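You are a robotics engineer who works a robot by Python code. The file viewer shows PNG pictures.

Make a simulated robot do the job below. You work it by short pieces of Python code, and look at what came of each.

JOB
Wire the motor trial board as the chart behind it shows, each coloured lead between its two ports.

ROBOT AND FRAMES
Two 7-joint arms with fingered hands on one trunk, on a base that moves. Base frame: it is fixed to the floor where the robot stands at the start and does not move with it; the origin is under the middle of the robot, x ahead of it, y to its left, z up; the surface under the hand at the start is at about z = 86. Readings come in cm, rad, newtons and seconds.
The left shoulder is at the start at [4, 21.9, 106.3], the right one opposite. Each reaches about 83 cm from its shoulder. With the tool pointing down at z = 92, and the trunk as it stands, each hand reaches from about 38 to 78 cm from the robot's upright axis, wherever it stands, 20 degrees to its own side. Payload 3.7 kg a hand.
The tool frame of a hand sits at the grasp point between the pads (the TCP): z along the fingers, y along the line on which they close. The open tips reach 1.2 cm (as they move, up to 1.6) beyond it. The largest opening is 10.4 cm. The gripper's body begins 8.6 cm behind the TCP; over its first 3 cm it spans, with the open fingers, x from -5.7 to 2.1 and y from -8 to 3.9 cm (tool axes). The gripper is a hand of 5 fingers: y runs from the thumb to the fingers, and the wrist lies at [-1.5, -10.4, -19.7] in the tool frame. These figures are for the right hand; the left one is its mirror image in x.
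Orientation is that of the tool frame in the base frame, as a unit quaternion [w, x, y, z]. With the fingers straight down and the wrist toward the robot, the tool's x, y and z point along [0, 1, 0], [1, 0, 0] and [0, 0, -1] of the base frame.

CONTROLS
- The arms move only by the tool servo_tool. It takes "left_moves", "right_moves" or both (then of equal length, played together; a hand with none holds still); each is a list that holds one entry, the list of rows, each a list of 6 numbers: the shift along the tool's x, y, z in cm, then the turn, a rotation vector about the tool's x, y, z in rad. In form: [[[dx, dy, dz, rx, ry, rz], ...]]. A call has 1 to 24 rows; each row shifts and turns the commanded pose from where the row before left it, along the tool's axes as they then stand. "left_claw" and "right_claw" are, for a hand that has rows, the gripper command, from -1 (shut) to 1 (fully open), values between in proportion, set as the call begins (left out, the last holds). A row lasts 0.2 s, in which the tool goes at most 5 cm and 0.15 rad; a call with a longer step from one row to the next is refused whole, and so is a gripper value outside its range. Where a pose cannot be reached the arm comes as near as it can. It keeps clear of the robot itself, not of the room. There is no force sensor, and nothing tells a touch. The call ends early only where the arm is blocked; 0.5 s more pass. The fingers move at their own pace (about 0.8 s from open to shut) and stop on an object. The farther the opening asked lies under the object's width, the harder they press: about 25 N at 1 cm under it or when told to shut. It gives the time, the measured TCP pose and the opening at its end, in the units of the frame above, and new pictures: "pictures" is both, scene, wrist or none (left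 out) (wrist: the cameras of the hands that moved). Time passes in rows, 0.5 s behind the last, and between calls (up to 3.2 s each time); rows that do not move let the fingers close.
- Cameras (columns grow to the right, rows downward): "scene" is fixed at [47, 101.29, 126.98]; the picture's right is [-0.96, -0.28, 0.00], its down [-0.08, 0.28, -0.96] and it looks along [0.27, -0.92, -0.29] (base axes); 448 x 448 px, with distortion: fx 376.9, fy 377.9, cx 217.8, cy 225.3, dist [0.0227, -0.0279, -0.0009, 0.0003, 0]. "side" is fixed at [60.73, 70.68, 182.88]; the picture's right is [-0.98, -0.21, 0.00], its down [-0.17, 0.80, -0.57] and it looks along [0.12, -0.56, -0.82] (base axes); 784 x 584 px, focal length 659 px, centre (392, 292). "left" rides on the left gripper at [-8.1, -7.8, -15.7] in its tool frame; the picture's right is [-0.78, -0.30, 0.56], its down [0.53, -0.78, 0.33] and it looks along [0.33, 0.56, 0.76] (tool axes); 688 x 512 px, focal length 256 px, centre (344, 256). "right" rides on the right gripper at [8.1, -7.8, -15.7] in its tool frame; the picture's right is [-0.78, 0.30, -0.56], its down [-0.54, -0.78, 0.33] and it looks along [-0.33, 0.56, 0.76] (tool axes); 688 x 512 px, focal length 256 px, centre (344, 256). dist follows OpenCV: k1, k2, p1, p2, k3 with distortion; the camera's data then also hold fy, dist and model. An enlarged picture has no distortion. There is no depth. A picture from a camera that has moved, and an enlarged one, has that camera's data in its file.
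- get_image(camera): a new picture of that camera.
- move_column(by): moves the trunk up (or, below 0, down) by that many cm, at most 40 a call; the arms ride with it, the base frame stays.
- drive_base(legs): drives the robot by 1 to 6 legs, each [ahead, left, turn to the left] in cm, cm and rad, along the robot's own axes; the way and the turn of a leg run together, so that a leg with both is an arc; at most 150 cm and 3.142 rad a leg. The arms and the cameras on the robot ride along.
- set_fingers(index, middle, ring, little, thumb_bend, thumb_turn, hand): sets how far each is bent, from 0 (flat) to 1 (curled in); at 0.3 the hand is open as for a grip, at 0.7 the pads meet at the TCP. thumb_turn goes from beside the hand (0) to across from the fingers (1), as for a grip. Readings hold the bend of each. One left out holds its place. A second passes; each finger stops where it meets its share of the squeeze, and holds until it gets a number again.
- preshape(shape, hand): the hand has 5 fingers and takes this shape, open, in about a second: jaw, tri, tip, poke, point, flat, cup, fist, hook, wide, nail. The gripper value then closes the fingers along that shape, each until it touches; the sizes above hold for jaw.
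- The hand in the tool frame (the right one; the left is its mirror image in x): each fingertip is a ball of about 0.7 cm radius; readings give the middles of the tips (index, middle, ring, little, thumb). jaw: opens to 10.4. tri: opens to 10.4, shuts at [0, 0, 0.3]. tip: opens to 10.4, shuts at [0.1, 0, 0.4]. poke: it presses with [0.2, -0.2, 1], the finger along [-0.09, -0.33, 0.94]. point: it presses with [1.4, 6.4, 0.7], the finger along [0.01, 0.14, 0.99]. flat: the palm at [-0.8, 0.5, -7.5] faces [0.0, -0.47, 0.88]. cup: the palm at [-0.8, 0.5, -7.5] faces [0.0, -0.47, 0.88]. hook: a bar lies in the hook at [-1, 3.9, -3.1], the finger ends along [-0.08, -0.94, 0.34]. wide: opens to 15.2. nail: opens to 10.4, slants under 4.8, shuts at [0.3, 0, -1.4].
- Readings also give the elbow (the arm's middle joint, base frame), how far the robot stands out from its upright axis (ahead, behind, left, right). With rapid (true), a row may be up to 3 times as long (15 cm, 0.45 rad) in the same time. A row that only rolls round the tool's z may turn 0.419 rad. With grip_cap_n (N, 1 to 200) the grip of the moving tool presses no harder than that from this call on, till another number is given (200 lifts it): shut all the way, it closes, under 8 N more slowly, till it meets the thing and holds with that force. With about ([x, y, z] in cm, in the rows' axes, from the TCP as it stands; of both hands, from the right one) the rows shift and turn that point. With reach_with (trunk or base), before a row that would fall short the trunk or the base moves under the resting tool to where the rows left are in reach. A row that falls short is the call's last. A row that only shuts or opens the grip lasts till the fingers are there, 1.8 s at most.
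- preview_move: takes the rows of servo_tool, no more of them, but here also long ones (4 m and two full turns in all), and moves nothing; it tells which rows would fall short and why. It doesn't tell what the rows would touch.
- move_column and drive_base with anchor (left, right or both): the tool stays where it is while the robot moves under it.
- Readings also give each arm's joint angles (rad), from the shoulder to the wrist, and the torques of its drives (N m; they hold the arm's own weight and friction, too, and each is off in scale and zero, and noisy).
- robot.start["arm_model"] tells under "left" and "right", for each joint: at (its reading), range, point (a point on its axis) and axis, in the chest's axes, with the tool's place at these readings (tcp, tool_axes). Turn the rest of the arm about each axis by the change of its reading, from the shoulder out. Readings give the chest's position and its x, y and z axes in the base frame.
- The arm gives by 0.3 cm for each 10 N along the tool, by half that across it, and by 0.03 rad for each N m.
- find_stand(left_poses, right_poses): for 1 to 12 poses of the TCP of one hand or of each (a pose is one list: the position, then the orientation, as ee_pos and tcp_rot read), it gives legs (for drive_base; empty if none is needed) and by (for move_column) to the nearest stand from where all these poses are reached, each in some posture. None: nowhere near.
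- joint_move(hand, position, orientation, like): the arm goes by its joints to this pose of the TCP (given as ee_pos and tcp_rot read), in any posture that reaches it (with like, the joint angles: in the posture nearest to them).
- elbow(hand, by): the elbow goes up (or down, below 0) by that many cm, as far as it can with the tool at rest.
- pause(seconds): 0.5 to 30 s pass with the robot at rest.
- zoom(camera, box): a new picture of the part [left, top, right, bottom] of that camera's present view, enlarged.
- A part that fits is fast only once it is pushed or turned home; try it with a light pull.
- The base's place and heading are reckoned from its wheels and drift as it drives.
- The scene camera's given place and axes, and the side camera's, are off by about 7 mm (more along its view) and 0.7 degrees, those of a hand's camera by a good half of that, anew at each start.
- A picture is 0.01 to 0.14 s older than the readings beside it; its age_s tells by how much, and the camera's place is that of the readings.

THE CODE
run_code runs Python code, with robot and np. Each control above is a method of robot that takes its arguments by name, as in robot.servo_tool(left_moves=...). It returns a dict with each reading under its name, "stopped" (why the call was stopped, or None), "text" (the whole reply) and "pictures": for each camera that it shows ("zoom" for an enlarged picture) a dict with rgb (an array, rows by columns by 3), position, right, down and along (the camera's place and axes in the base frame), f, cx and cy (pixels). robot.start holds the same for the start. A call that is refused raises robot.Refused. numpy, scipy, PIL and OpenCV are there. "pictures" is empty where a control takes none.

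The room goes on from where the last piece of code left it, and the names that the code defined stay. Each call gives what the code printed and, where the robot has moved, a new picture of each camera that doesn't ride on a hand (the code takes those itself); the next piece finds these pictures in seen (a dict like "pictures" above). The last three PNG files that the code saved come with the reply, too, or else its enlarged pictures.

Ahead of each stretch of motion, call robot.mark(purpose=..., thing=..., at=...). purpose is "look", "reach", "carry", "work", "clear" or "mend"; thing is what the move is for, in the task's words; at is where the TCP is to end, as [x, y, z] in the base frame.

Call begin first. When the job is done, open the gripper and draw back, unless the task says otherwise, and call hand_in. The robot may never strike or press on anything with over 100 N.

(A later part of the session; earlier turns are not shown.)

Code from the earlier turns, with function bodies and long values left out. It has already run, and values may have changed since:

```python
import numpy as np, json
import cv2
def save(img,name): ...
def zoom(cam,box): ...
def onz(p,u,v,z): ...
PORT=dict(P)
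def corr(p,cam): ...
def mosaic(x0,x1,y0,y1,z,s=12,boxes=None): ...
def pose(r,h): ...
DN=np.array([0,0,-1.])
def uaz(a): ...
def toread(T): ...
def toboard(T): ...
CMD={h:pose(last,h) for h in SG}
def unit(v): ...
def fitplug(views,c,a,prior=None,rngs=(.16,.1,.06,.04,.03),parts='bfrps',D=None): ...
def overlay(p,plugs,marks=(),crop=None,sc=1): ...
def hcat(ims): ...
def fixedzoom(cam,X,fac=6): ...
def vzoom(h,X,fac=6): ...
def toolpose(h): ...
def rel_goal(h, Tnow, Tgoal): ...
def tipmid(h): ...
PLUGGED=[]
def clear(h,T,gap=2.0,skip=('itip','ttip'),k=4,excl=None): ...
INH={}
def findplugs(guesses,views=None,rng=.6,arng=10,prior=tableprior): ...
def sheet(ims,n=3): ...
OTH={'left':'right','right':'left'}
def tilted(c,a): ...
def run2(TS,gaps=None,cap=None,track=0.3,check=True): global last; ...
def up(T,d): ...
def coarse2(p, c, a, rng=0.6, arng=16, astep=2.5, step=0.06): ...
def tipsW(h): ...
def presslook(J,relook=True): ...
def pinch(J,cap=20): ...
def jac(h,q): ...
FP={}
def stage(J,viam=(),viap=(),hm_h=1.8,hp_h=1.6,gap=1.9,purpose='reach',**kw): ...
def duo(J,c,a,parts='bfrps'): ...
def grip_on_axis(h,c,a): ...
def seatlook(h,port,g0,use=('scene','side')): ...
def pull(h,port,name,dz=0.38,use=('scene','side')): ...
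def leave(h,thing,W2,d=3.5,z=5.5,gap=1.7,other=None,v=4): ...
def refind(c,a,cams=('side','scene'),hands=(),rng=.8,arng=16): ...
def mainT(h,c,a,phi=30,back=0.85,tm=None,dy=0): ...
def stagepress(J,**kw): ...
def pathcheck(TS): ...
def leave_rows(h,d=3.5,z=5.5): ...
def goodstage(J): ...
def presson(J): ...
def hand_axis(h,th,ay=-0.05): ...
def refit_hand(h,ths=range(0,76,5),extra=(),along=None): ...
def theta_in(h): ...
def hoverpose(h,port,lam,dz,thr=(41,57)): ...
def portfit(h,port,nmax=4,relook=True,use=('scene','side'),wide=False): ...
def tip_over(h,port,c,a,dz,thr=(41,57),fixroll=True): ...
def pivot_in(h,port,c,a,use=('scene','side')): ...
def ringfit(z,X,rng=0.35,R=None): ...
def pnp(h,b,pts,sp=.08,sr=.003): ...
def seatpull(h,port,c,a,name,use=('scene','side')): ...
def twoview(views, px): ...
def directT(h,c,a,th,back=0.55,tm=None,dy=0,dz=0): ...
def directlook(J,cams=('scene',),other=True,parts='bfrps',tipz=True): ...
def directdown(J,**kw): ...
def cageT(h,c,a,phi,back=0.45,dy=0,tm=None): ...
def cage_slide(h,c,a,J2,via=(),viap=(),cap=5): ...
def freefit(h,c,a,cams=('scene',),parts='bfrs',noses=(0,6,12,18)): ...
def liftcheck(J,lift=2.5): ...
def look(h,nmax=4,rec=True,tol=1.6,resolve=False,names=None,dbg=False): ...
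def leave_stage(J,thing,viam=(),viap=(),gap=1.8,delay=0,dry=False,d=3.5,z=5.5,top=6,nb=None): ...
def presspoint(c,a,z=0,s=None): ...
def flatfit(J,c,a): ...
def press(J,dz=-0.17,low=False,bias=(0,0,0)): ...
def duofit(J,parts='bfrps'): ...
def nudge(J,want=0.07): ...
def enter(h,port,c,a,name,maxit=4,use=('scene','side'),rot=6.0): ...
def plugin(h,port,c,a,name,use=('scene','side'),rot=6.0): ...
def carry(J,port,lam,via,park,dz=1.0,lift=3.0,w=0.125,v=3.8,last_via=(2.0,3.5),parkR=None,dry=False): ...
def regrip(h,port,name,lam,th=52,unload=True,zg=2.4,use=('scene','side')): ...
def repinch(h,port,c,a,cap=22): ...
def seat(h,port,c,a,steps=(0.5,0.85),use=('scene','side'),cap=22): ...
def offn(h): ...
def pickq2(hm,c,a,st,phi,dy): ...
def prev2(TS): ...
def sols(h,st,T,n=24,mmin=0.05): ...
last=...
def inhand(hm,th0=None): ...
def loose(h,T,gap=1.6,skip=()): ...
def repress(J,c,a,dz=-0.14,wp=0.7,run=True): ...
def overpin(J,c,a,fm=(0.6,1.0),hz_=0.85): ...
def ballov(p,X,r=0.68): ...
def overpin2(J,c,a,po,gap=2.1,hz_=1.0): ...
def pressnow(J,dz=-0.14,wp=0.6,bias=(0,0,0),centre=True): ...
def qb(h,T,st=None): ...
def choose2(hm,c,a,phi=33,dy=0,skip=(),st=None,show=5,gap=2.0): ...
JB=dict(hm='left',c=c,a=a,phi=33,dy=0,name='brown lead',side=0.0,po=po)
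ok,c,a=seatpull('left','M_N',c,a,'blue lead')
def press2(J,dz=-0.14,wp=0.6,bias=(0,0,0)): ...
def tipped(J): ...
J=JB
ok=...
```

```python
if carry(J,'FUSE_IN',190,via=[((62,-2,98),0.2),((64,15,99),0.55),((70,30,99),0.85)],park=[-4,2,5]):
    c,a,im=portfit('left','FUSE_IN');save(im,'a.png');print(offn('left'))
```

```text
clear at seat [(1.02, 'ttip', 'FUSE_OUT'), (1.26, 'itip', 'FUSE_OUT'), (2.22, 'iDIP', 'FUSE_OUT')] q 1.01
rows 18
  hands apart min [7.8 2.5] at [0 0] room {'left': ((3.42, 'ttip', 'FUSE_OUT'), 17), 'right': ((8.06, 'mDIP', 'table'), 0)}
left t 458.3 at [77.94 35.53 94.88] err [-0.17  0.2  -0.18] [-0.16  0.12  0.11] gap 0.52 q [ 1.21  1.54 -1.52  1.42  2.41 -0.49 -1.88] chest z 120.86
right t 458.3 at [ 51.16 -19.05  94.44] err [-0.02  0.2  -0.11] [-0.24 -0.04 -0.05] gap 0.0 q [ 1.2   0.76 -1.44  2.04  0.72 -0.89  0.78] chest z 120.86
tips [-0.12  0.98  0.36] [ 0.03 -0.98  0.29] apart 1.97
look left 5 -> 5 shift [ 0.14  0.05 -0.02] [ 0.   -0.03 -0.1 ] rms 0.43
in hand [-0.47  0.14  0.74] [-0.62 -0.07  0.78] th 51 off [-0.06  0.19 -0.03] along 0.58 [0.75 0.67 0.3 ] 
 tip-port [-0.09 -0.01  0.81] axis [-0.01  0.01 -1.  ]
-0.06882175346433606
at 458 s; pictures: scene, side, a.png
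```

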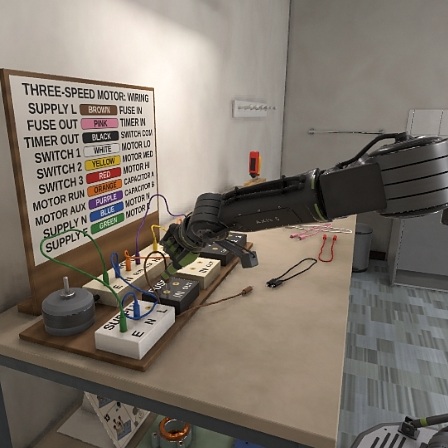

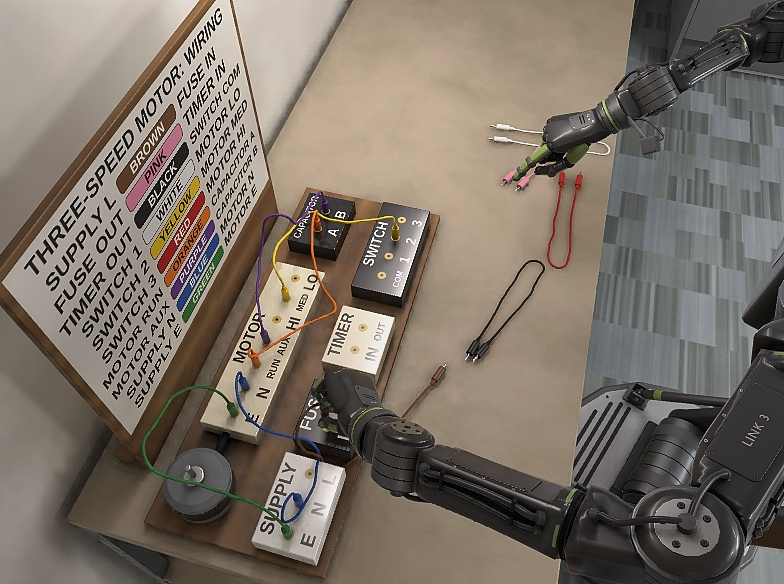

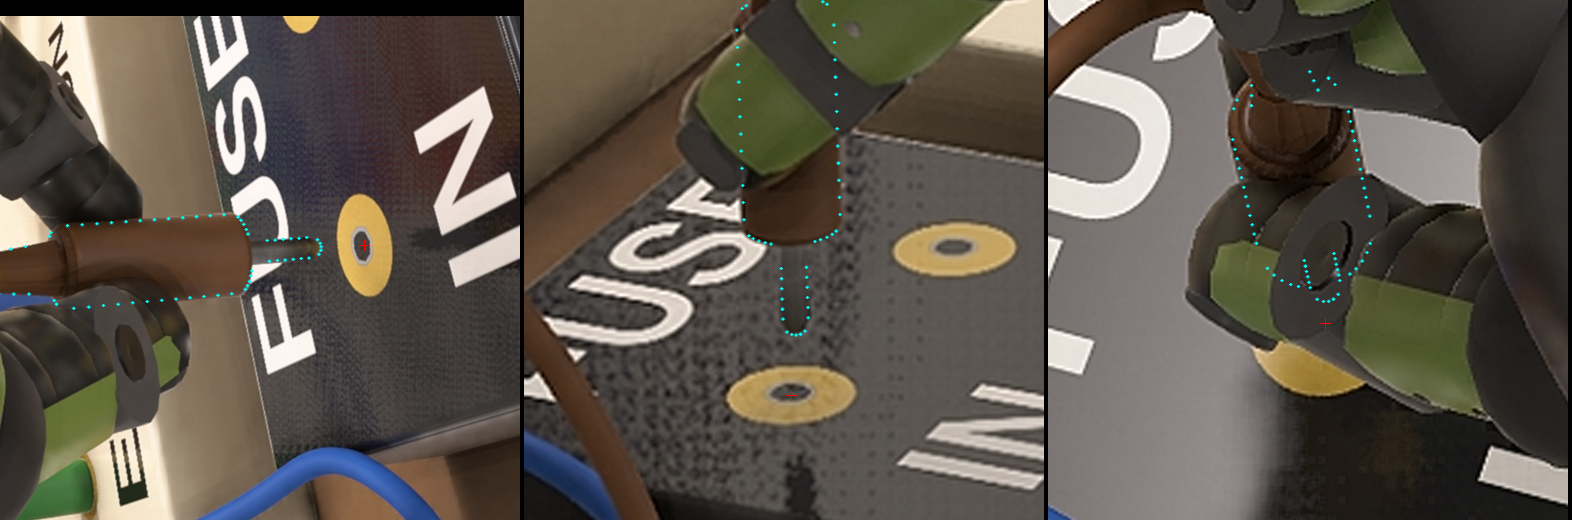

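```python
ok,c,a=plugin('left','FUSE_IN',c,a,'brown lead')
```

```text
left t 459.6 at [78.05 35.22 94.42] err [-0.09 -0.18  0.02] [ 0.12 -0.04  0.17] gap 0.52 q [ 1.18  1.52 -1.53  1.4   2.46 -0.47 -1.93] chest z 121.22
look left 5 -> 7 shift [0.15 0.11 0.04] [ 0.   -0.02 -0.14] rms 0.58
in hand [-0.46  0.15  0.75] [-0.62 -0.08  0.78] th 51 off [-0.06  0.19 -0.03] along 0.58 [0.79 0.67 0.36] 
 tip-port [ 0.05 -0.12  0.26] axis [-0.01  0.01 -1.  ]
left t 460.1 at [78.04 35.48 94.33] err [-0.06 -0.01 -0.01] [ 0.12 -0.    0.15] gap 0.52 q [ 1.18  1.52 -1.53  1.4   2.47 -0.47 -1.94] chest z 121.22
look left 3 -> 6 shift [ 0.07 -0.08  0.09] [-0.02 -0.   -0.17] rms 0.59
in hand [-0.46  0.16  0.77] [-0.62 -0.07  0.78] th 52 off [-0.05  0.2  -0.02] along 0.59 [0.74 0.67 0.31] 
 tip-port [-0.   -0.05  0.21] axis [-0.  0. -1.]
left t 461.1 at [78.01 35.39 93.88] err [-0.09 -0.14  0.2 ] [ 0.12 -0.    0.15] gap 0.52 q [ 1.17  1.51 -1.53  1.39  2.5  -0.46 -1.97] chest z 121.22
look left 2 -> 5 shift [ 0.2  -0.03  0.08] [ 0.02 -0.03 -0.01] rms 0.57
in hand [-0.44  0.14  0.74] [-0.64 -0.1   0.77] th 50 off [-0.04  0.2  -0.01] along 0.55 [0.75 0.62 0.3 ] 
 tip-port [-0.02  0.03 -0.29] axis [-0.03  0.03 -1.  ]
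left t 462.1 at [77.96 35.38 92.9 ] err [-0.06 -0.32  0.83] [-0.15 -0.65  0.06] gap 0.45 q [ 1.13  1.5  -1.52  1.37  2.58 -0.45 -2.05] chest z 121.36
look left 2 -> 5 shift [0.06 0.01 0.11] [ 0.02  0.   -0.15] rms 0.68
  gap -0.13 top leans [ 2.4 -4.2] [0.55 0.59 0.2 ] off [ 0.03 -0.2  -0.02] along 1.04 read-cmd [-0.06 -0.32  0.83] fgap 0.45
left t 463.1 at [78.   35.61 93.26] err [-0.05  0.09 -0.17] [ 0.17  0.21 -0.06] gap 0.45 q [ 1.15  1.51 -1.52  1.39  2.51 -0.46 -1.98] chest z 121.28
look left 2 -> 5 shift [ 0.19 -0.07  0.06] [-0.01 -0.01 -0.04] rms 0.62
  gap -0.11 top leans [ 2.5 -1.4] [0.48 0.64 0.23] off [ 0.02 -0.27 -0.01] along 1.19 read-cmd [-0.05  0.09 -0.17] fgap 0.45
entered True gap -0.11 ['CAP_B', 'M_AUX', 'M_RUN', 'CAP_A', 'SUP_E', 'M_E', 'SW_2', 'M_MED', 'SUP_N', 'M_N', 'FUSE_IN']
at 463 s; pictures: scene, side, a.png
```

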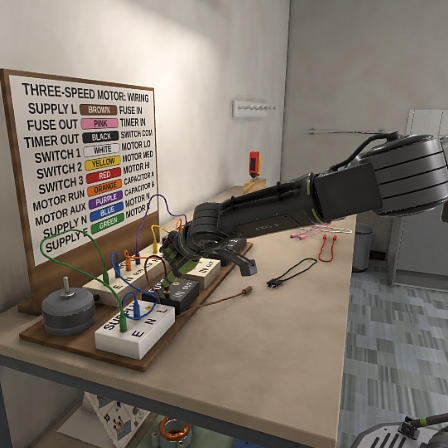

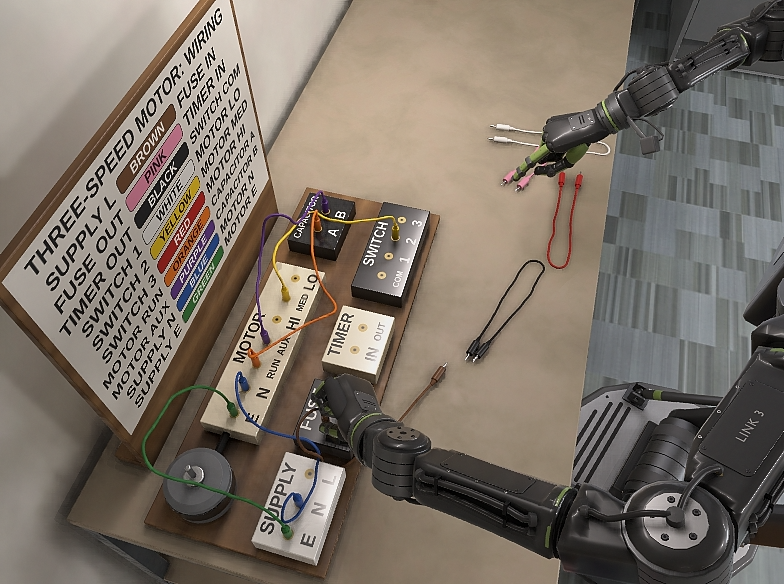

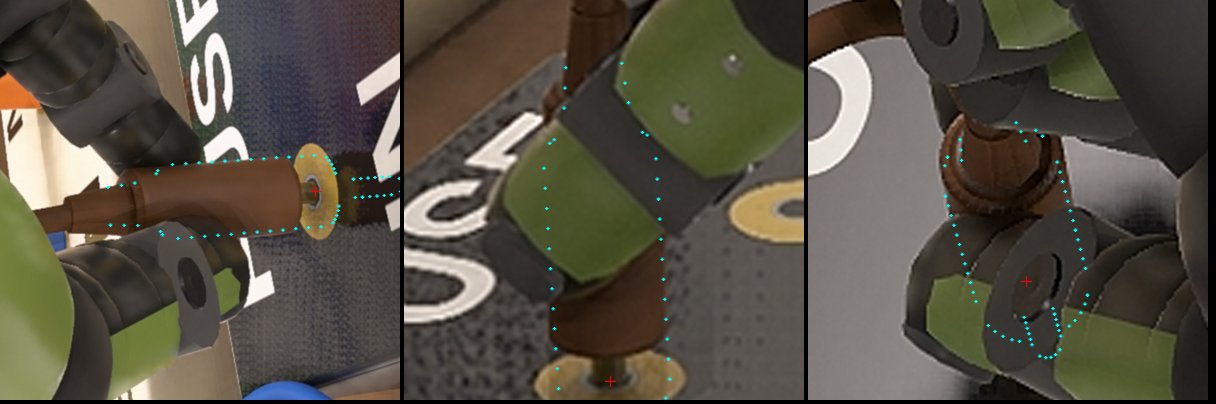

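```python
PLUGGED.remove('FUSE_IN')
def seatlook(h,port,g0,use=('scene','side')):
    P_=PORT[port];look(h,3,rec=False,tol=1.2)
    z=vzoom(h,P_+[0,0,2.0],5);ex=[fixedzoom(k,P_+[0,0,2]) for k in use];T=toolpose(h)
    pr=lambda cc,aa:np.r_[(cc+aa*1.9-P_)[:2]/0.05,aa[:2]/0.06]
    c0=T[0]+T[1]@INH[h][0];c,a=coarse2(z,c0,unit(T[1]@INH[h][1]+DN),.45,6);res=[]
    res.append(fitplug([z]+ex,c,a,parts='bfrs',rngs=(.15,.08,.05,.03),prior=pr))
    for g in (0,.15,.3,.45,.6,.8):
        res.append(fitplug([z]+ex,P_+[0,0,g]-1.35*a,a,parts='bfrs',rngs=(.08,.05,.03),prior=pr))
    gp=lambda r:(r[0]+1.35*r[1]-P_)[2]
    c,a,inl=max(res,key=lambda r:1.5*r[2][0]+r[2][1:].sum()*0.7-(gp(r)<-0.07)*0.5)
    INH[h]=(T[1].T@(c-T[0]),T[1].T@a);gap=(c+1.35*a-P_)[2];d=c-(T[0]+T[1]@tipmid(h));M=toboard(pose(last,h));C=toboard(CMD[h])
    print('  gap %.2f'%gap,'top leans',np.degrees(-a[:2]).round(1),inl,'off',d-(d@a)*a,'along %.2f'%(d@a),'read-cmd',M[0]-C[0],'fgap',last[h+'_finger_gap'],'| others',[(round(gp(r),2),round(r[2][0],2)) for r in res])
    return gap,c,a,hcat([overlay(p,[(c,a)],[P_],crop=(P_+[0,0,2],200),sc=s) for p,s in zip([z]+ex,(1,3.5,2.5))])
gap,c,a,im=seatlook('left','FUSE_IN',0.4);save(im,'a.png');print(offn('left'))
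```

```text
look left 2 -> 5 shift [ 0.19 -0.07  0.06] [-0.01 -0.01 -0.04] rms 0.57
  gap 0.53 top leans [-0.3  0.8] [0.64 0.59 0.43] off [-0.06 -0.22  0.  ] along 0.55 read-cmd [-0.05  0.09 -0.17] fgap 0.45 | others [(np.float64(-0.11), np.float64(0.48)), (np.float64(-0.12), np.float64(0.48)), (np.float64(0.23), np.float64(0.41)), (np.float64(0.44), np.float64(0.48)), (np.float64(0.54), np.float64(0.61)), (np.float64(0.53), np.float64(0.64)), (np.float64(0.83), np.float64(0.41))]
-0.09795717258416128
at 463 s; pictures: a.png
```

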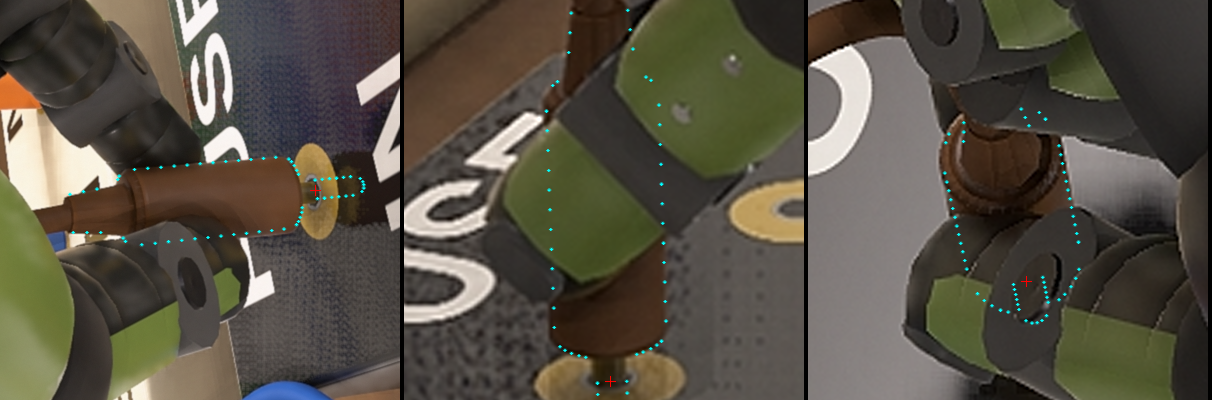

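```python
gap,c,a,ims=seat('left','FUSE_IN',c,a,steps=(1.2,0.45))
if gap<0.07:
    gap,im=pull('left','FUSE_IN','brown lead');ims.append(im)
save(sheet(ims[-3:],1),'a.png');print(gap,PLUGGED)
```

```text
left t 464.1 at [78.05 35.28 92.95] err [-0.   -0.34  1.25] [-0.24 -0.9   0.4 ] gap 0.44 q [ 1.11  1.5  -1.51  1.37  2.59 -0.44 -2.06] chest z 121.31
look left 2 -> 5 shift [0.08 0.04 0.17] [ 0.01 -0.   -0.12] rms 0.69
  gap 0.48 top leans [ 3.  -3.1] [0.7  0.55 0.36] off [-0.04 -0.17 -0.01] along 0.39 read-cmd [-0.01 -0.34  1.25] fgap 0.44 | others [(np.float64(0.48), np.float64(0.7)), (np.float64(-0.14), np.float64(0.48)), (np.float64(0.12), np.float64(0.5)), (np.float64(0.35), np.float64(0.48)), (np.float64(0.51), np.float64(0.73)), (np.float64(0.5), np.float64(0.73)), (np.float64(0.79), np.float64(0.34))]
left t 464.9 at [77.91 35.43 92.4 ] err [ 0.07 -0.45  1.15] [-0.32 -0.8   0.25] gap 0.47 q [ 1.09  1.5  -1.51  1.37  2.62 -0.44 -2.1 ] chest z 121.19
look left 2 -> 4 shift [0.1  0.11 0.06] [-0.09  0.01 -0.11] rms 0.50
  gap -0.01 top leans [ 0.8 -1.2] [0.73 0.64 0.36] off [ 0.04 -0.15 -0.  ] along 0.38 read-cmd [ 0.07 -0.46  1.15] fgap 0.47 | others [(np.float64(-0.14), np.float64(0.57)), (np.float64(-0.01), np.float64(0.73)), (np.float64(-0.0), np.float64(0.68)), (np.float64(0.28), np.float64(0.34)), (np.float64(0.38), np.float64(0.32)), (np.float64(0.6), np.float64(0.32)), (np.float64(0.69), np.float64(0.34))]
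  force [ 3.37 -1.91 22.85]
left t 465.8 at [78.01 35.44 92.8 ] err [ 0.05  0.1  -0.13] [ 0.29  0.12 -0.02] gap 0.43 q [ 1.12  1.51 -1.51  1.4   2.51 -0.45 -1.99] chest z 121.27
look left 2 -> 4 shift [0.14 0.04 0.01] [ 0.04  0.   -0.08] rms 0.45
  gap -0.01 top leans [-1.6 -0.8] [0.64 0.64 0.41] off [ 0.06 -0.18 -0.  ] along 0.61 read-cmd [ 0.05  0.1  -0.13] fgap 0.43 | others [(np.float64(-0.13), np.float64(0.5)), (np.float64(-0.01), np.float64(0.61)), (np.float64(-0.01), np.float64(0.64)), (np.float64(0.36), np.float64(0.43)), (np.float64(0.38), np.float64(0.39)), (np.float64(0.55), np.float64(0.36)), (np.float64(0.82), np.float64(0.23))]
-0.00818649421022144 ['CAP_B', 'M_AUX', 'M_RUN', 'CAP_A', 'SUP_E', 'M_E', 'SW_2', 'M_MED', 'SUP_N', 'M_N', 'FUSE_IN']
at 466 s; pictures: scene, side, a.png
```

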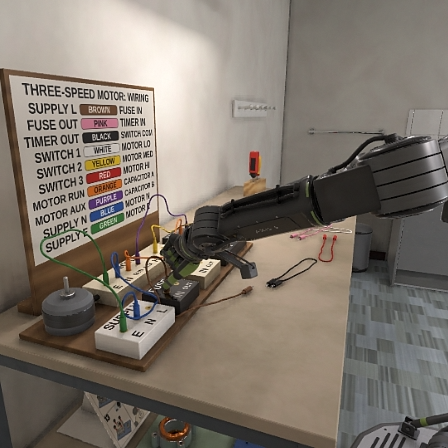

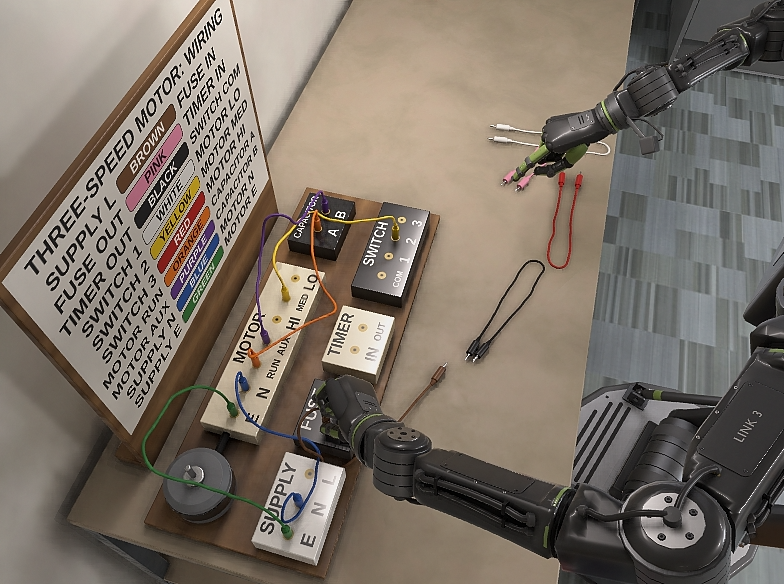

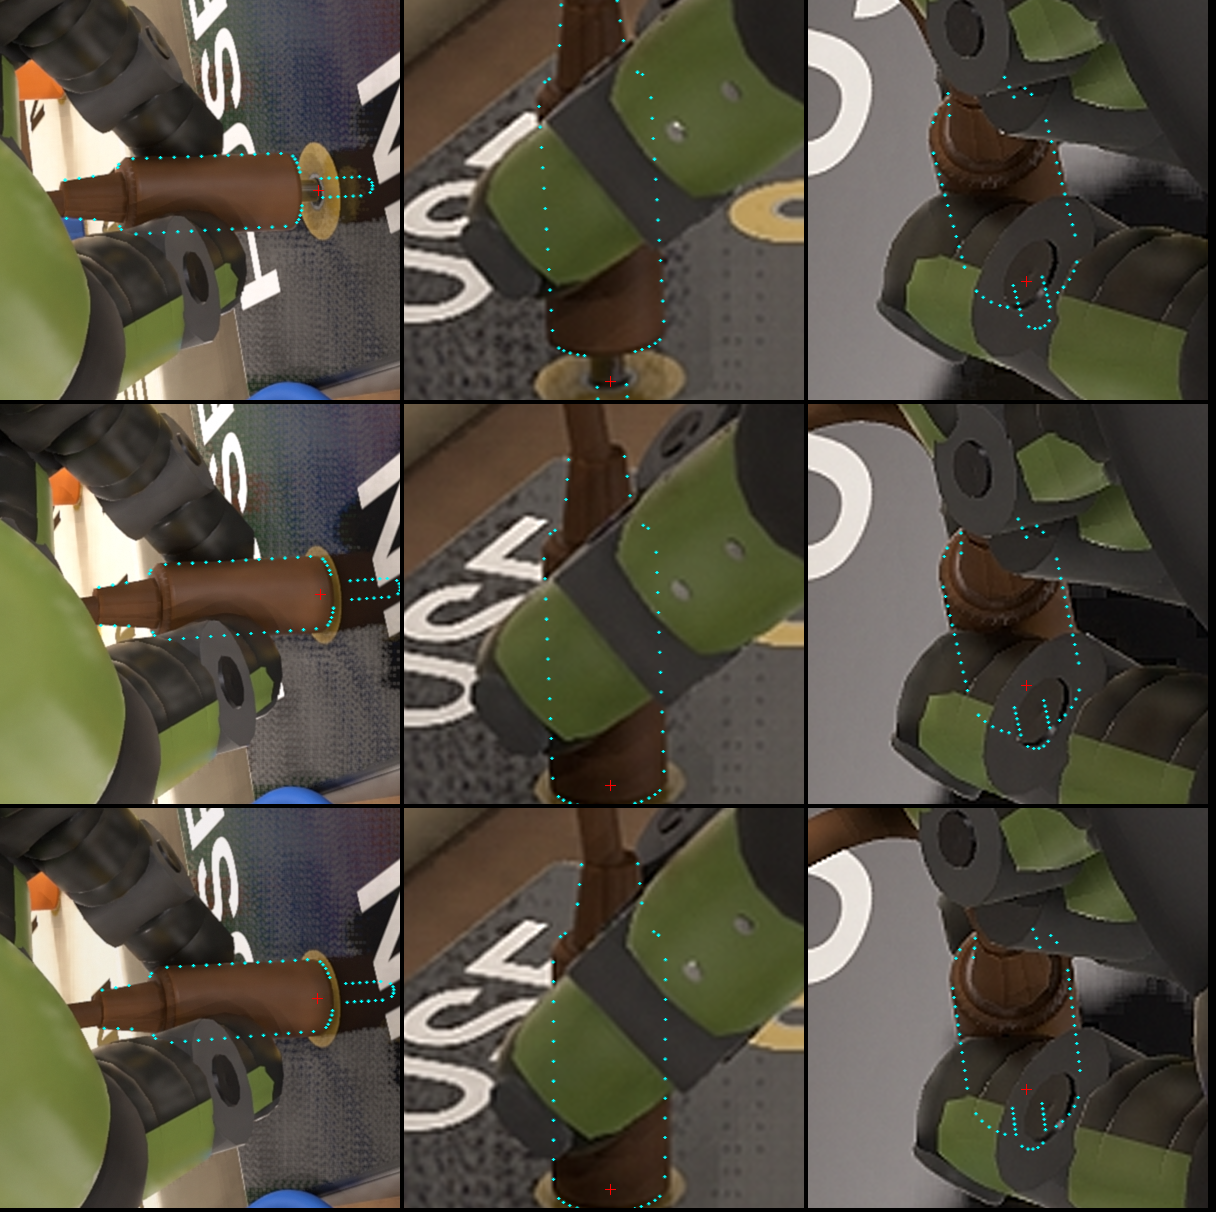

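```python
def sidepx(u,v,z=86.35):
    s=corr(zoom('side',[u-40,v-30,u+40,v+30]),'side');return onz(s,s['rgb'].shape[1]/2,s['rgb'].shape[0]/2,z)
g=sidepx(439,374);print(g)
(r,),im=findplugs([(g[0],g[1],-118)],rng=1.2,arng=15);c,a=r;FP['brown'][1]=r
save(sheet([mosaic(52,85,5,50,86.3,16),im],1),'a.png')
po=choose2('left',c,a,skip=('brown',))
print([clear('left',mainT('left',c,a,33,dy=dy),2.0,k=1) for dy in (0,10)])
```

```text
[63.9  20.3  86.35]
plug [63.98 20.38 86.36] -111.6 [0.84 0.95]
main q 0.82 [(1.45, 'iDIP', 'table')] [(4.43, 'ttip', 'black', 0)]
   (np.float64(1.22), (15, -4, 15), 0.13, 0.71, 0.8)
   (np.float64(1.15), (30, -4, 0), 0.1, 1.25, 0.62)
   (np.float64(1.12), (30, -12, 0), 0.17, 0.39, 0.62)
   (np.float64(1.09), (30, -4, 15), 0.16, 0.67, 0.62)
   (np.float64(0.98), (30, -12, -15), 0.09, 0.45, 0.62)
[[(1.45, 'iDIP', 'table')], [(1.45, 'iDIP', 'table')]]
at 466 s; pictures: a.png
```

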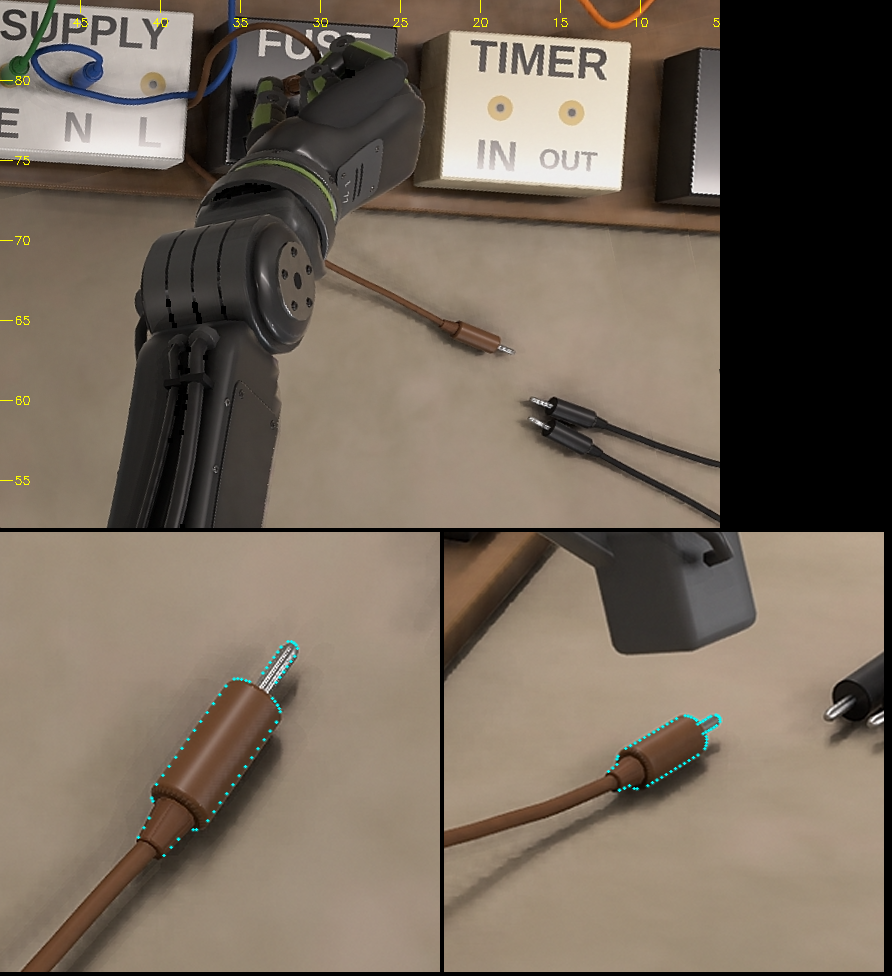

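```python
J=dict(hm='left',c=c,a=a,phi=33,dy=0,name='brown lead',side=0.0,po=(15,-5,15))
ok=leave_stage(J,'brown lead',viam=[((67,27,98),0.6)],gap=2.0)
if ok and goodstage(J): press2(J);print(tipped(J))
```

```text
hands apart min [8.1 1.9] at [16 16] room {'left': ((0.17, 'itip', 'plug FUSE_IN'), 0), 'right': ((3.27, 'mDIP', 'table'), 16)}
left t 469.8 at [64.22 22.02 88.95] err [-0.08  0.04 -0.04] [-0.09 -0.14 -0.09] gap 2.03 q [ 0.79  1.52 -1.31  1.74  2.22 -0.35 -0.16] chest z 121.33
right t 469.8 at [57.36 16.39 87.65] err [-0.03  0.12  0.04] [-0.12 -0.1   0.1 ] gap 0.0 q [ 1.07 -0.26 -1.55  1.26  0.58 -0.93  1.1 ] chest z 121.33
look right 7 -> 7 shift [-0.03  0.08 -0.01] [ 0.03  0.04 -0.1 ] rms 0.35
look left 8 -> 8 shift [0.07 0.09 0.04] [ 0.02  0.03 -0.17] rms 0.33
left [64.01 20.37 86.36] -111.3 [0.67]
right [63.96 20.4  86.36] -108.8 [0.52]
presser by [-0.08 -0.11 -1.93]
left t 472.2 at [64.3  21.94 87.22] err [-0.    0.01 -0.02] [-0.17  0.25 -0.05] gap 2.03 q [ 0.76  1.5  -1.32  1.72  2.25 -0.31 -0.2 ] chest z 121.28
right t 472.2 at [57.4  16.27 85.74] err [0.09 0.08 0.04] [-0.06 -0.23  0.05] gap 9.57 q [ 1.04 -0.26 -1.59  1.24  0.56 -0.88  1.12] chest z 121.28
look right 7 -> 7 shift [ 0.13  0.1  -0.02] [-0.03 -0.05 -0.16] rms 0.49
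look left 8 -> 8 shift [0.18 0.08 0.01] [ 0.03 -0.03 -0.05] rms 0.27
plug [63.57 20.58 86.72] az -116.3 [0.68] | axis - tips [-0.43  0.18  0.1 ] along 0.57 yaw -5.0 presser [ 0.53 -0.53  0.59]
[63.64 20.5  86.48] az -121.1 nose 5.3 [0.73 0.48] axis-tips [-0.26  0.18 -0.24] along 0.67
False
at 473 s; pictures: scene, side, a.png
```

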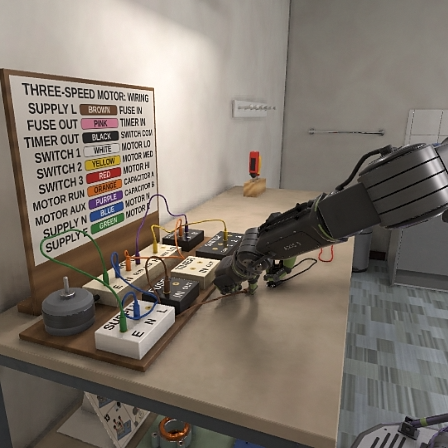

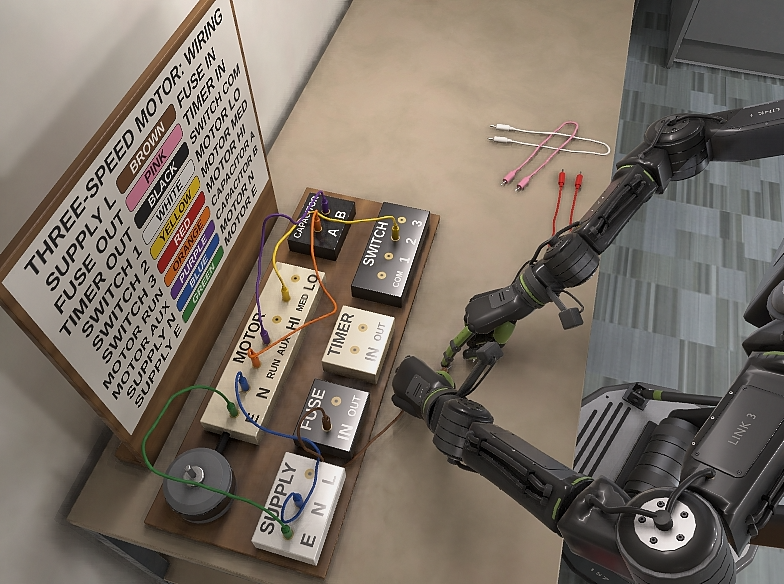

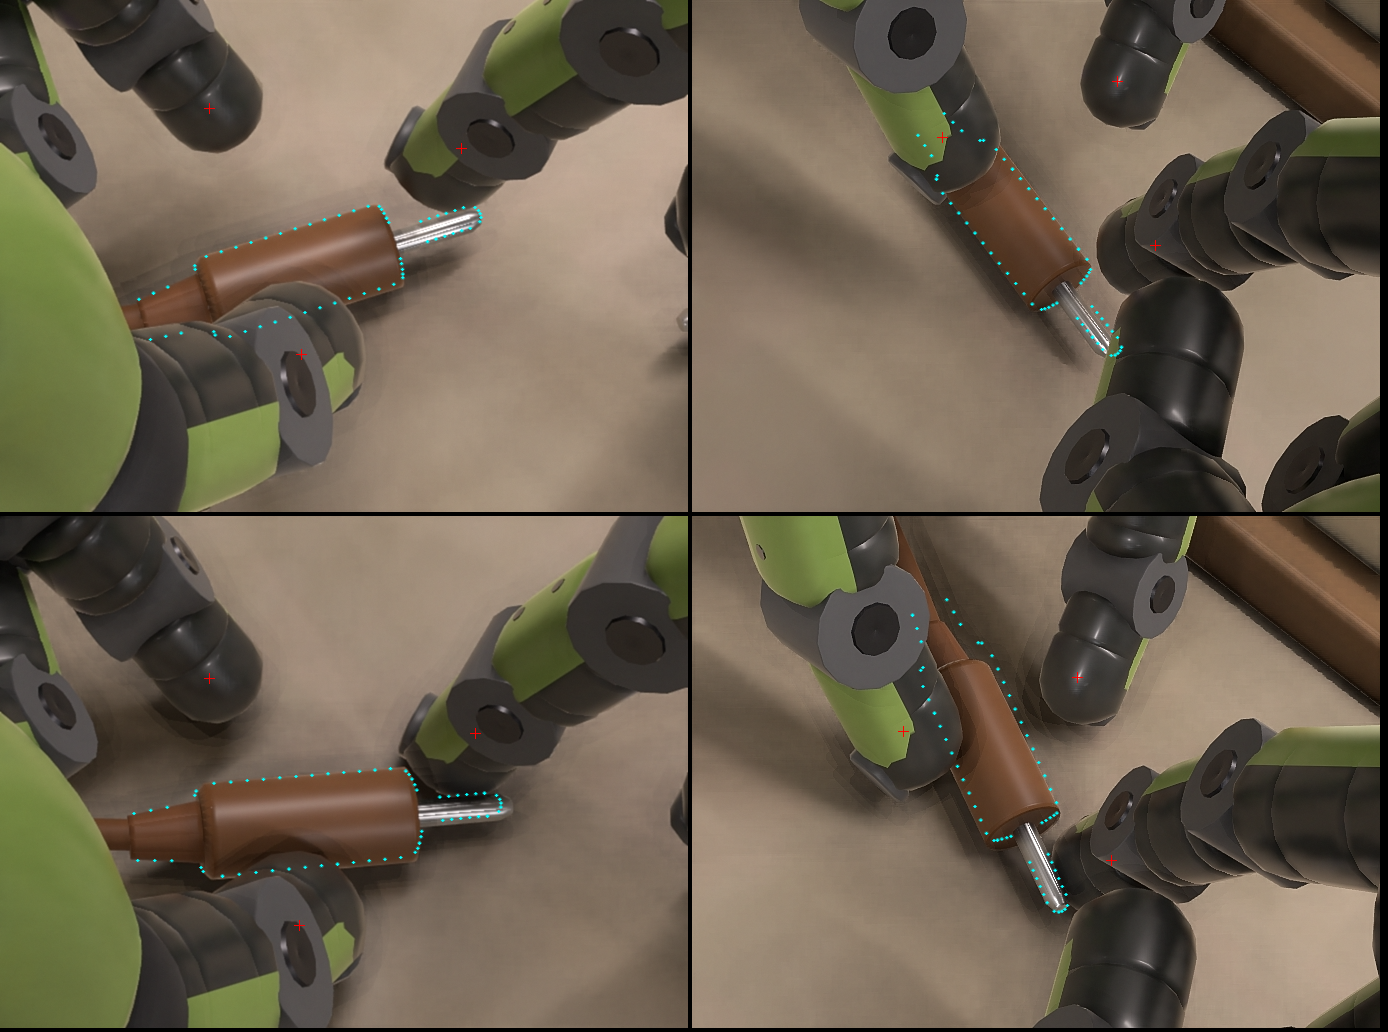

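```python
overpin(J,np.array([63.85,20.45,86.34]),uaz(-116),fm=(0.6,0.0),hz_=0.9)
```

```text
presser by [-0.32  0.23  1.03] main by [-0.08  0.04 -0.01]
right t 473.4 at [57.05 16.41 86.65] err [ 0.06 -0.01 -0.08] [-0.08 -0.05 -0.09] gap 0.0 q [ 1.06 -0.26 -1.58  1.26  0.56 -0.91  1.12] chest z 121.28
left t 473.4 at [64.2  21.87 87.38] err [-0.02 -0.1   0.16] [-0.17  0.25 -0.05] gap 2.03 q [ 0.76  1.5  -1.32  1.72  2.25 -0.31 -0.2 ] chest z 121.28
look right 7 -> 7 shift [0.03 0.11 0.07] [-0.08 -0.12 -0.08] rms 0.37
look left 8 -> 8 shift [ 0.06  0.07 -0.05] [-0.   0.  -0.1] rms 0.33
left [63.65 20.48 86.34] -116.9 [0.54]
right [63.72 20.58 86.34] -122.4 [0.41]
left press point - tip [-0.22  0.01 -0.81]
right press point - tip [-0.34  0.22 -0.81]
main: plug - tips [-0.53 -0.45 -0.47]
at 473 s; pictures: scene, side, a.png
```

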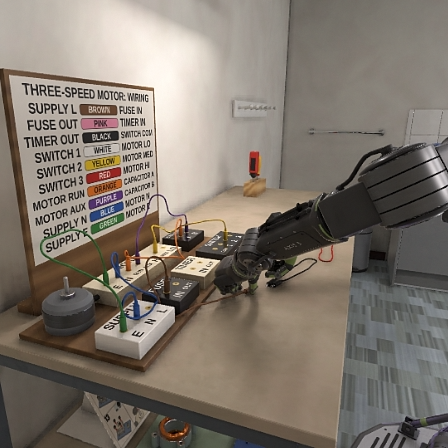

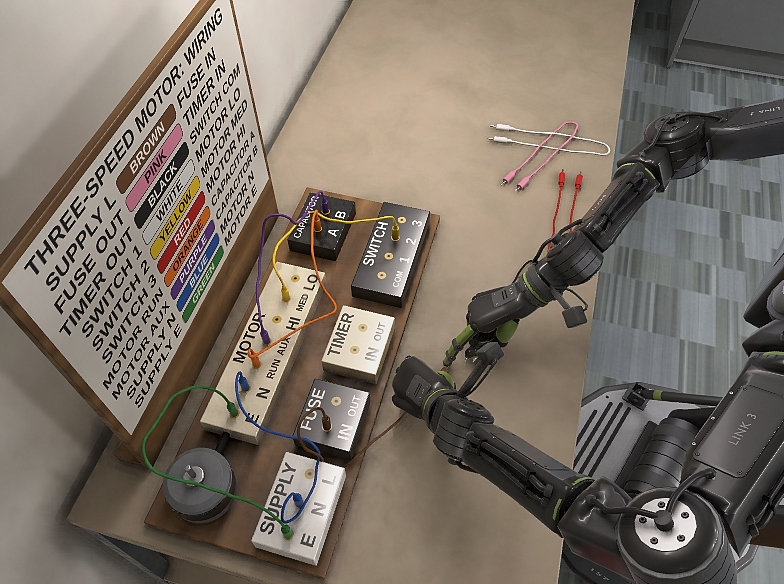

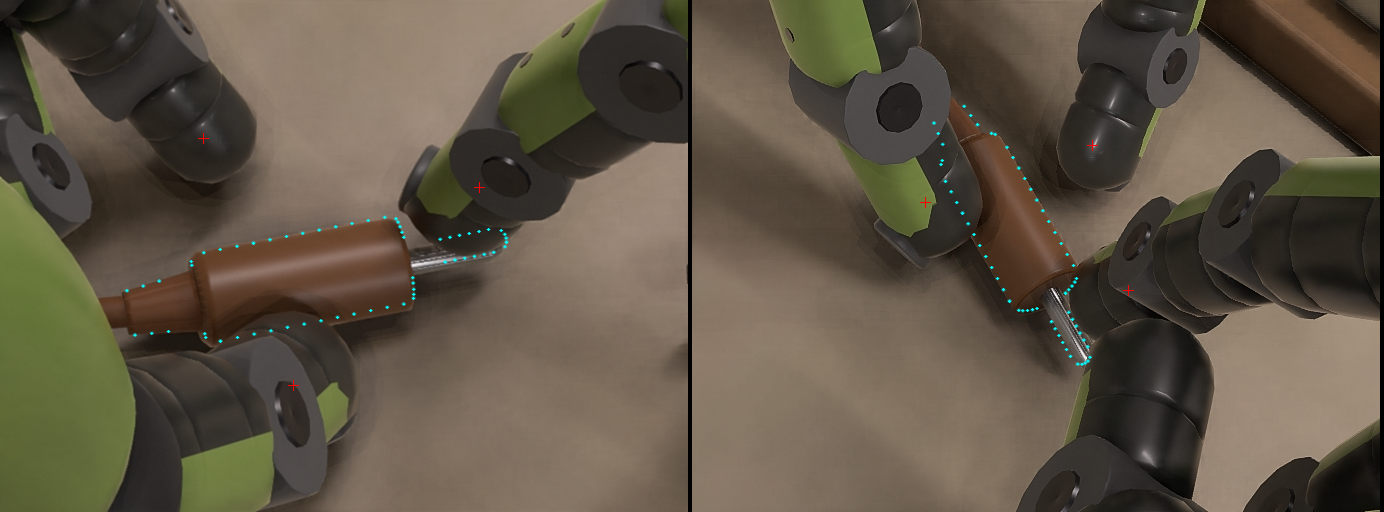

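```python
pressnow(J,wp=0.4);print(tipped(J))
```

```text
presser by [-0.27  0.09 -0.95] main by [-0.28  0.04 -0.05]
right t 474.7 at [56.84 16.38 85.97] err [ 0.12 -0.13  0.19] [ 0.31 -0.5  -0.06] gap 0.0 q [ 1.03 -0.25 -1.59  1.26  0.53 -0.9   1.14] chest z 121.29
left t 474.7 at [63.94 21.74 87.29] err [ 0.   -0.27  0.12] [-0.01  0.22 -0.06] gap 2.03 q [ 0.76  1.51 -1.32  1.73  2.25 -0.3  -0.2 ] chest z 121.29
look right 7 -> 7 shift [0.19 0.13 0.1 ] [ 0.08 -0.14 -0.11] rms 0.53
look left 8 -> 8 shift [0.09 0.01 0.  ] [-0.08 -0.02 -0.21] rms 0.37
plug [63.64 20.57 86.72] az -116.6 [0.82] | axis - tips [-0.05  0.01  0.05] along 0.39 yaw -5.2 presser [ 0.14 -0.08  0.85]
[63.65 20.57 86.7 ] az -116.5 nose 17.2 [0.82 0.57] axis-tips [-0.04  0.01  0.03] along 0.40
True
at 475 s; pictures: scene, side, a.png
```

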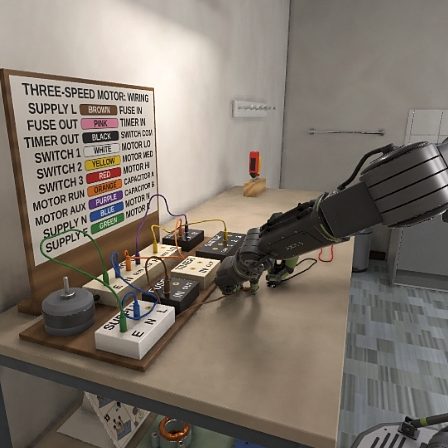

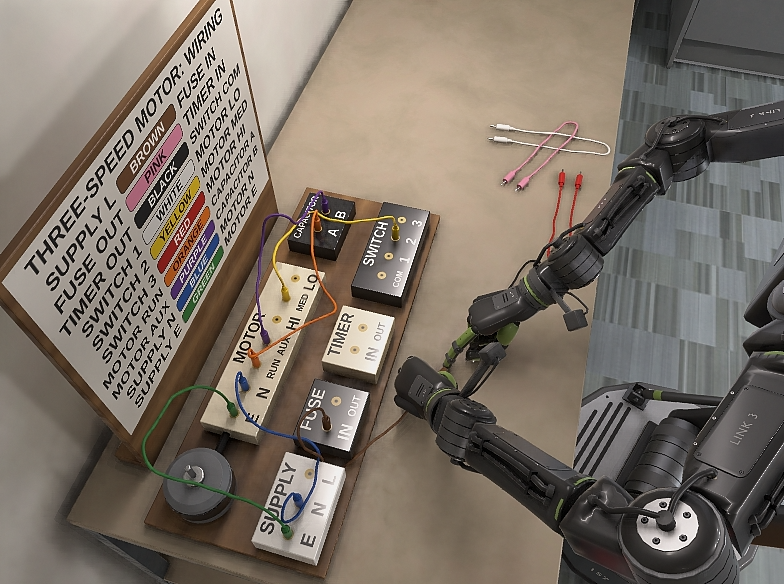

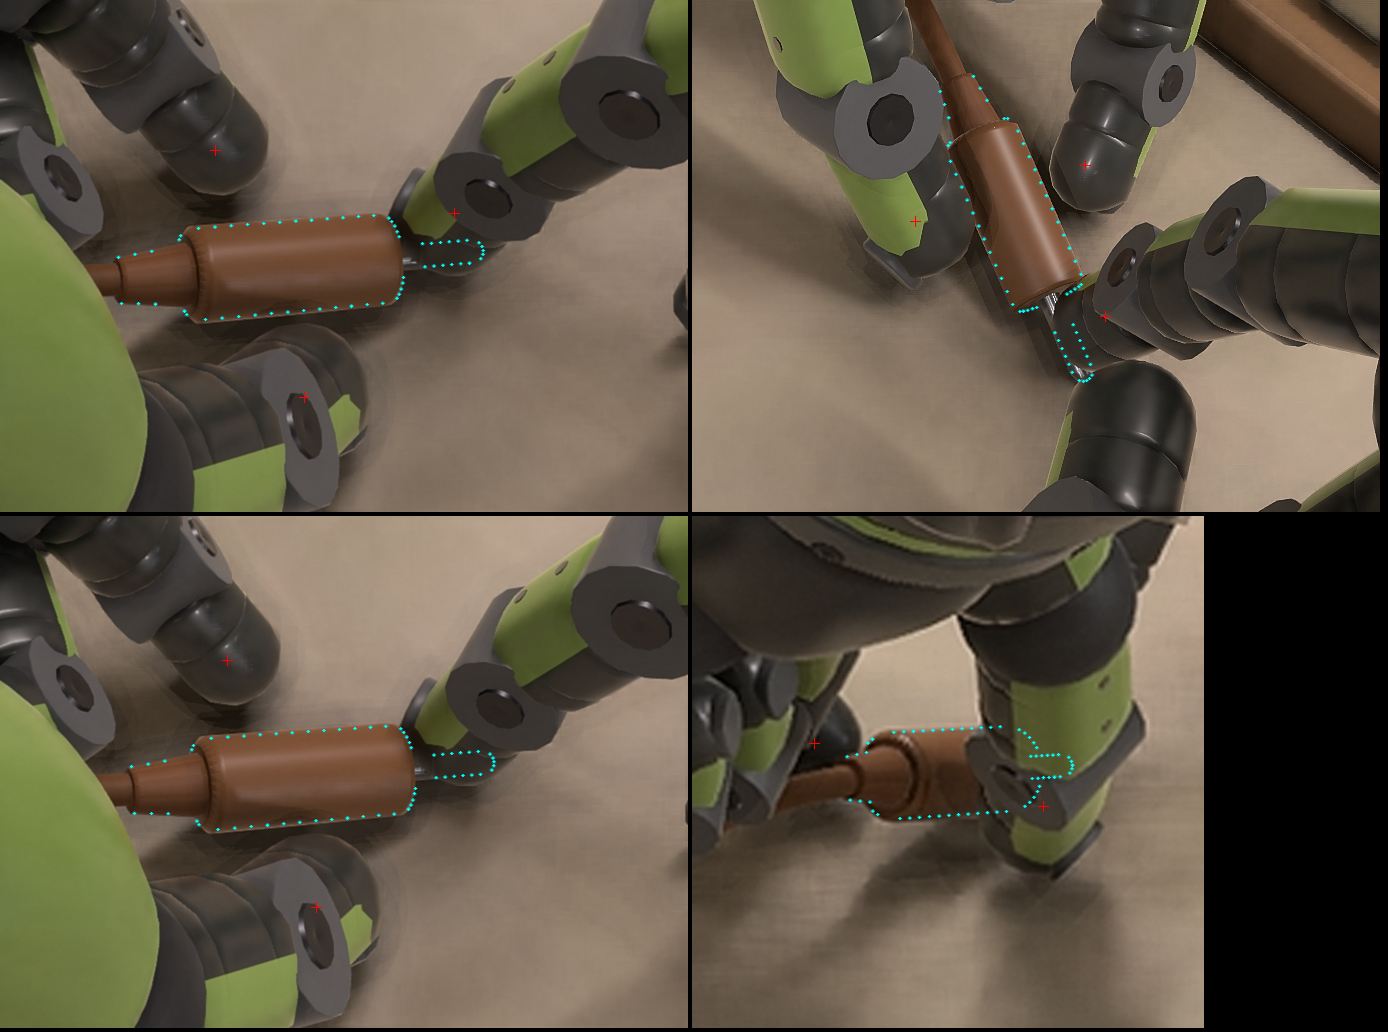

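```python
robot.mark(purpose='reach',thing='brown lead',at=toboard(CMD['left'])[0].tolist())
if pinch(J):
    ok,im=liftcheck(J);print(ok);save(im,'a.png')
    for lam in (190,198,206):
        carry(J,'SUP_L',lam,via=[((67,31,99),0.5),((72,39,99.5),0.85)],park=None,dry=True)
    for k in (0,1):
        c,a=FP['red'][k];choose2('left',c,a,skip=('brown',('red',k)),show=3)
```

```text
left t 477.1 at [63.94 21.74 87.3 ] err [ 0.   -0.27  0.13] [-0.22  0.07 -0.1 ] gap 0.21 q [ 0.76  1.51 -1.32  1.73  2.26 -0.3  -0.21] chest z 121.26
tips [-0.13  0.77  0.44] [ 0.13 -1.2   0.2 ] apart 2.00
left t 478.7 at [63.91 21.74 89.67] err [-0.03 -0.27 -0.  ] [-0.22  0.07 -0.1 ] gap 0.19 q [ 0.79  1.55 -1.3   1.78  2.17 -0.34 -0.09] chest z 121.28
right t 478.7 at [54.57 16.11 89.71] err [-0.02  0.13 -0.07] [-0.07 -0.22 -0.04] gap 9.58 q [ 1.08 -0.21 -1.54  1.44  0.55 -1.04  1.17] chest z 121.28
tips [-0.13  0.77  0.44] [ 0.17 -1.27  0.28] apart 2.07
in hand [-0.22 -0.11  0.62] [-0.6  -0.11  0.79] th 53 along 0.33 [0.64]
True
clear at seat [(0.78, 'ttip', 'SUP_L'), (1.08, 'itip', 'SUP_L'), (1.51, 'tIP', 'plug SUP_N')] q 0.76
rows 15
  hands apart min [9.6 2.7] at [0 0] room {'left': ((1.67, 'ttip', 'plug SUP_N'), 14)}
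not run
clear at seat [(0.79, 'ttip', 'SUP_L'), (1.07, 'itip', 'SUP_L'), (1.65, 'ttip', 'plug SUP_N')] q 0.89
rows 14
  hands apart min [9.6 2.7] at [0 0] room {'left': ((1.79, 'ttip', 'plug SUP_N'), 13)}
not run
clear at seat [(0.8, 'ttip', 'SUP_L'), (1.06, 'itip', 'SUP_L'), (1.78, 'ttip', 'plug SUP_N')] q 1.00
rows 14
  hands apart min [9.6 2.7] at [0 0] room {'left': ((1.95, 'ttip', 'plug SUP_N'), 13)}
not run
main q 0.51 [(1.45, 'iDIP', 'table')] [(0.12, 'ttip', 'red', 1)]
   (np.float64(1.67), (15, -12, 0), 0.54, 0.97, 0.96)
   (np.float64(1.65), (30, -12, 0), 0.74, 1.28, 0.86)
   (np.float64(1.65), (15, -4, 0), 0.54, 1.43, 0.96)
main q 0.51 [(1.45, 'iDIP', 'table')] [(0.29, 'itip', 'red', 0)]
   (np.float64(1.71), (15, -12, 0), 0.45, 1.77, 0.93)
   (np.float64(1.68), (15, -12, 15), 0.6, 1.7, 0.93)
   (np.float64(1.66), (15, -4, 0), 0.44, 1.81, 0.93)
at 482 s; pictures: scene, side, a.png
```

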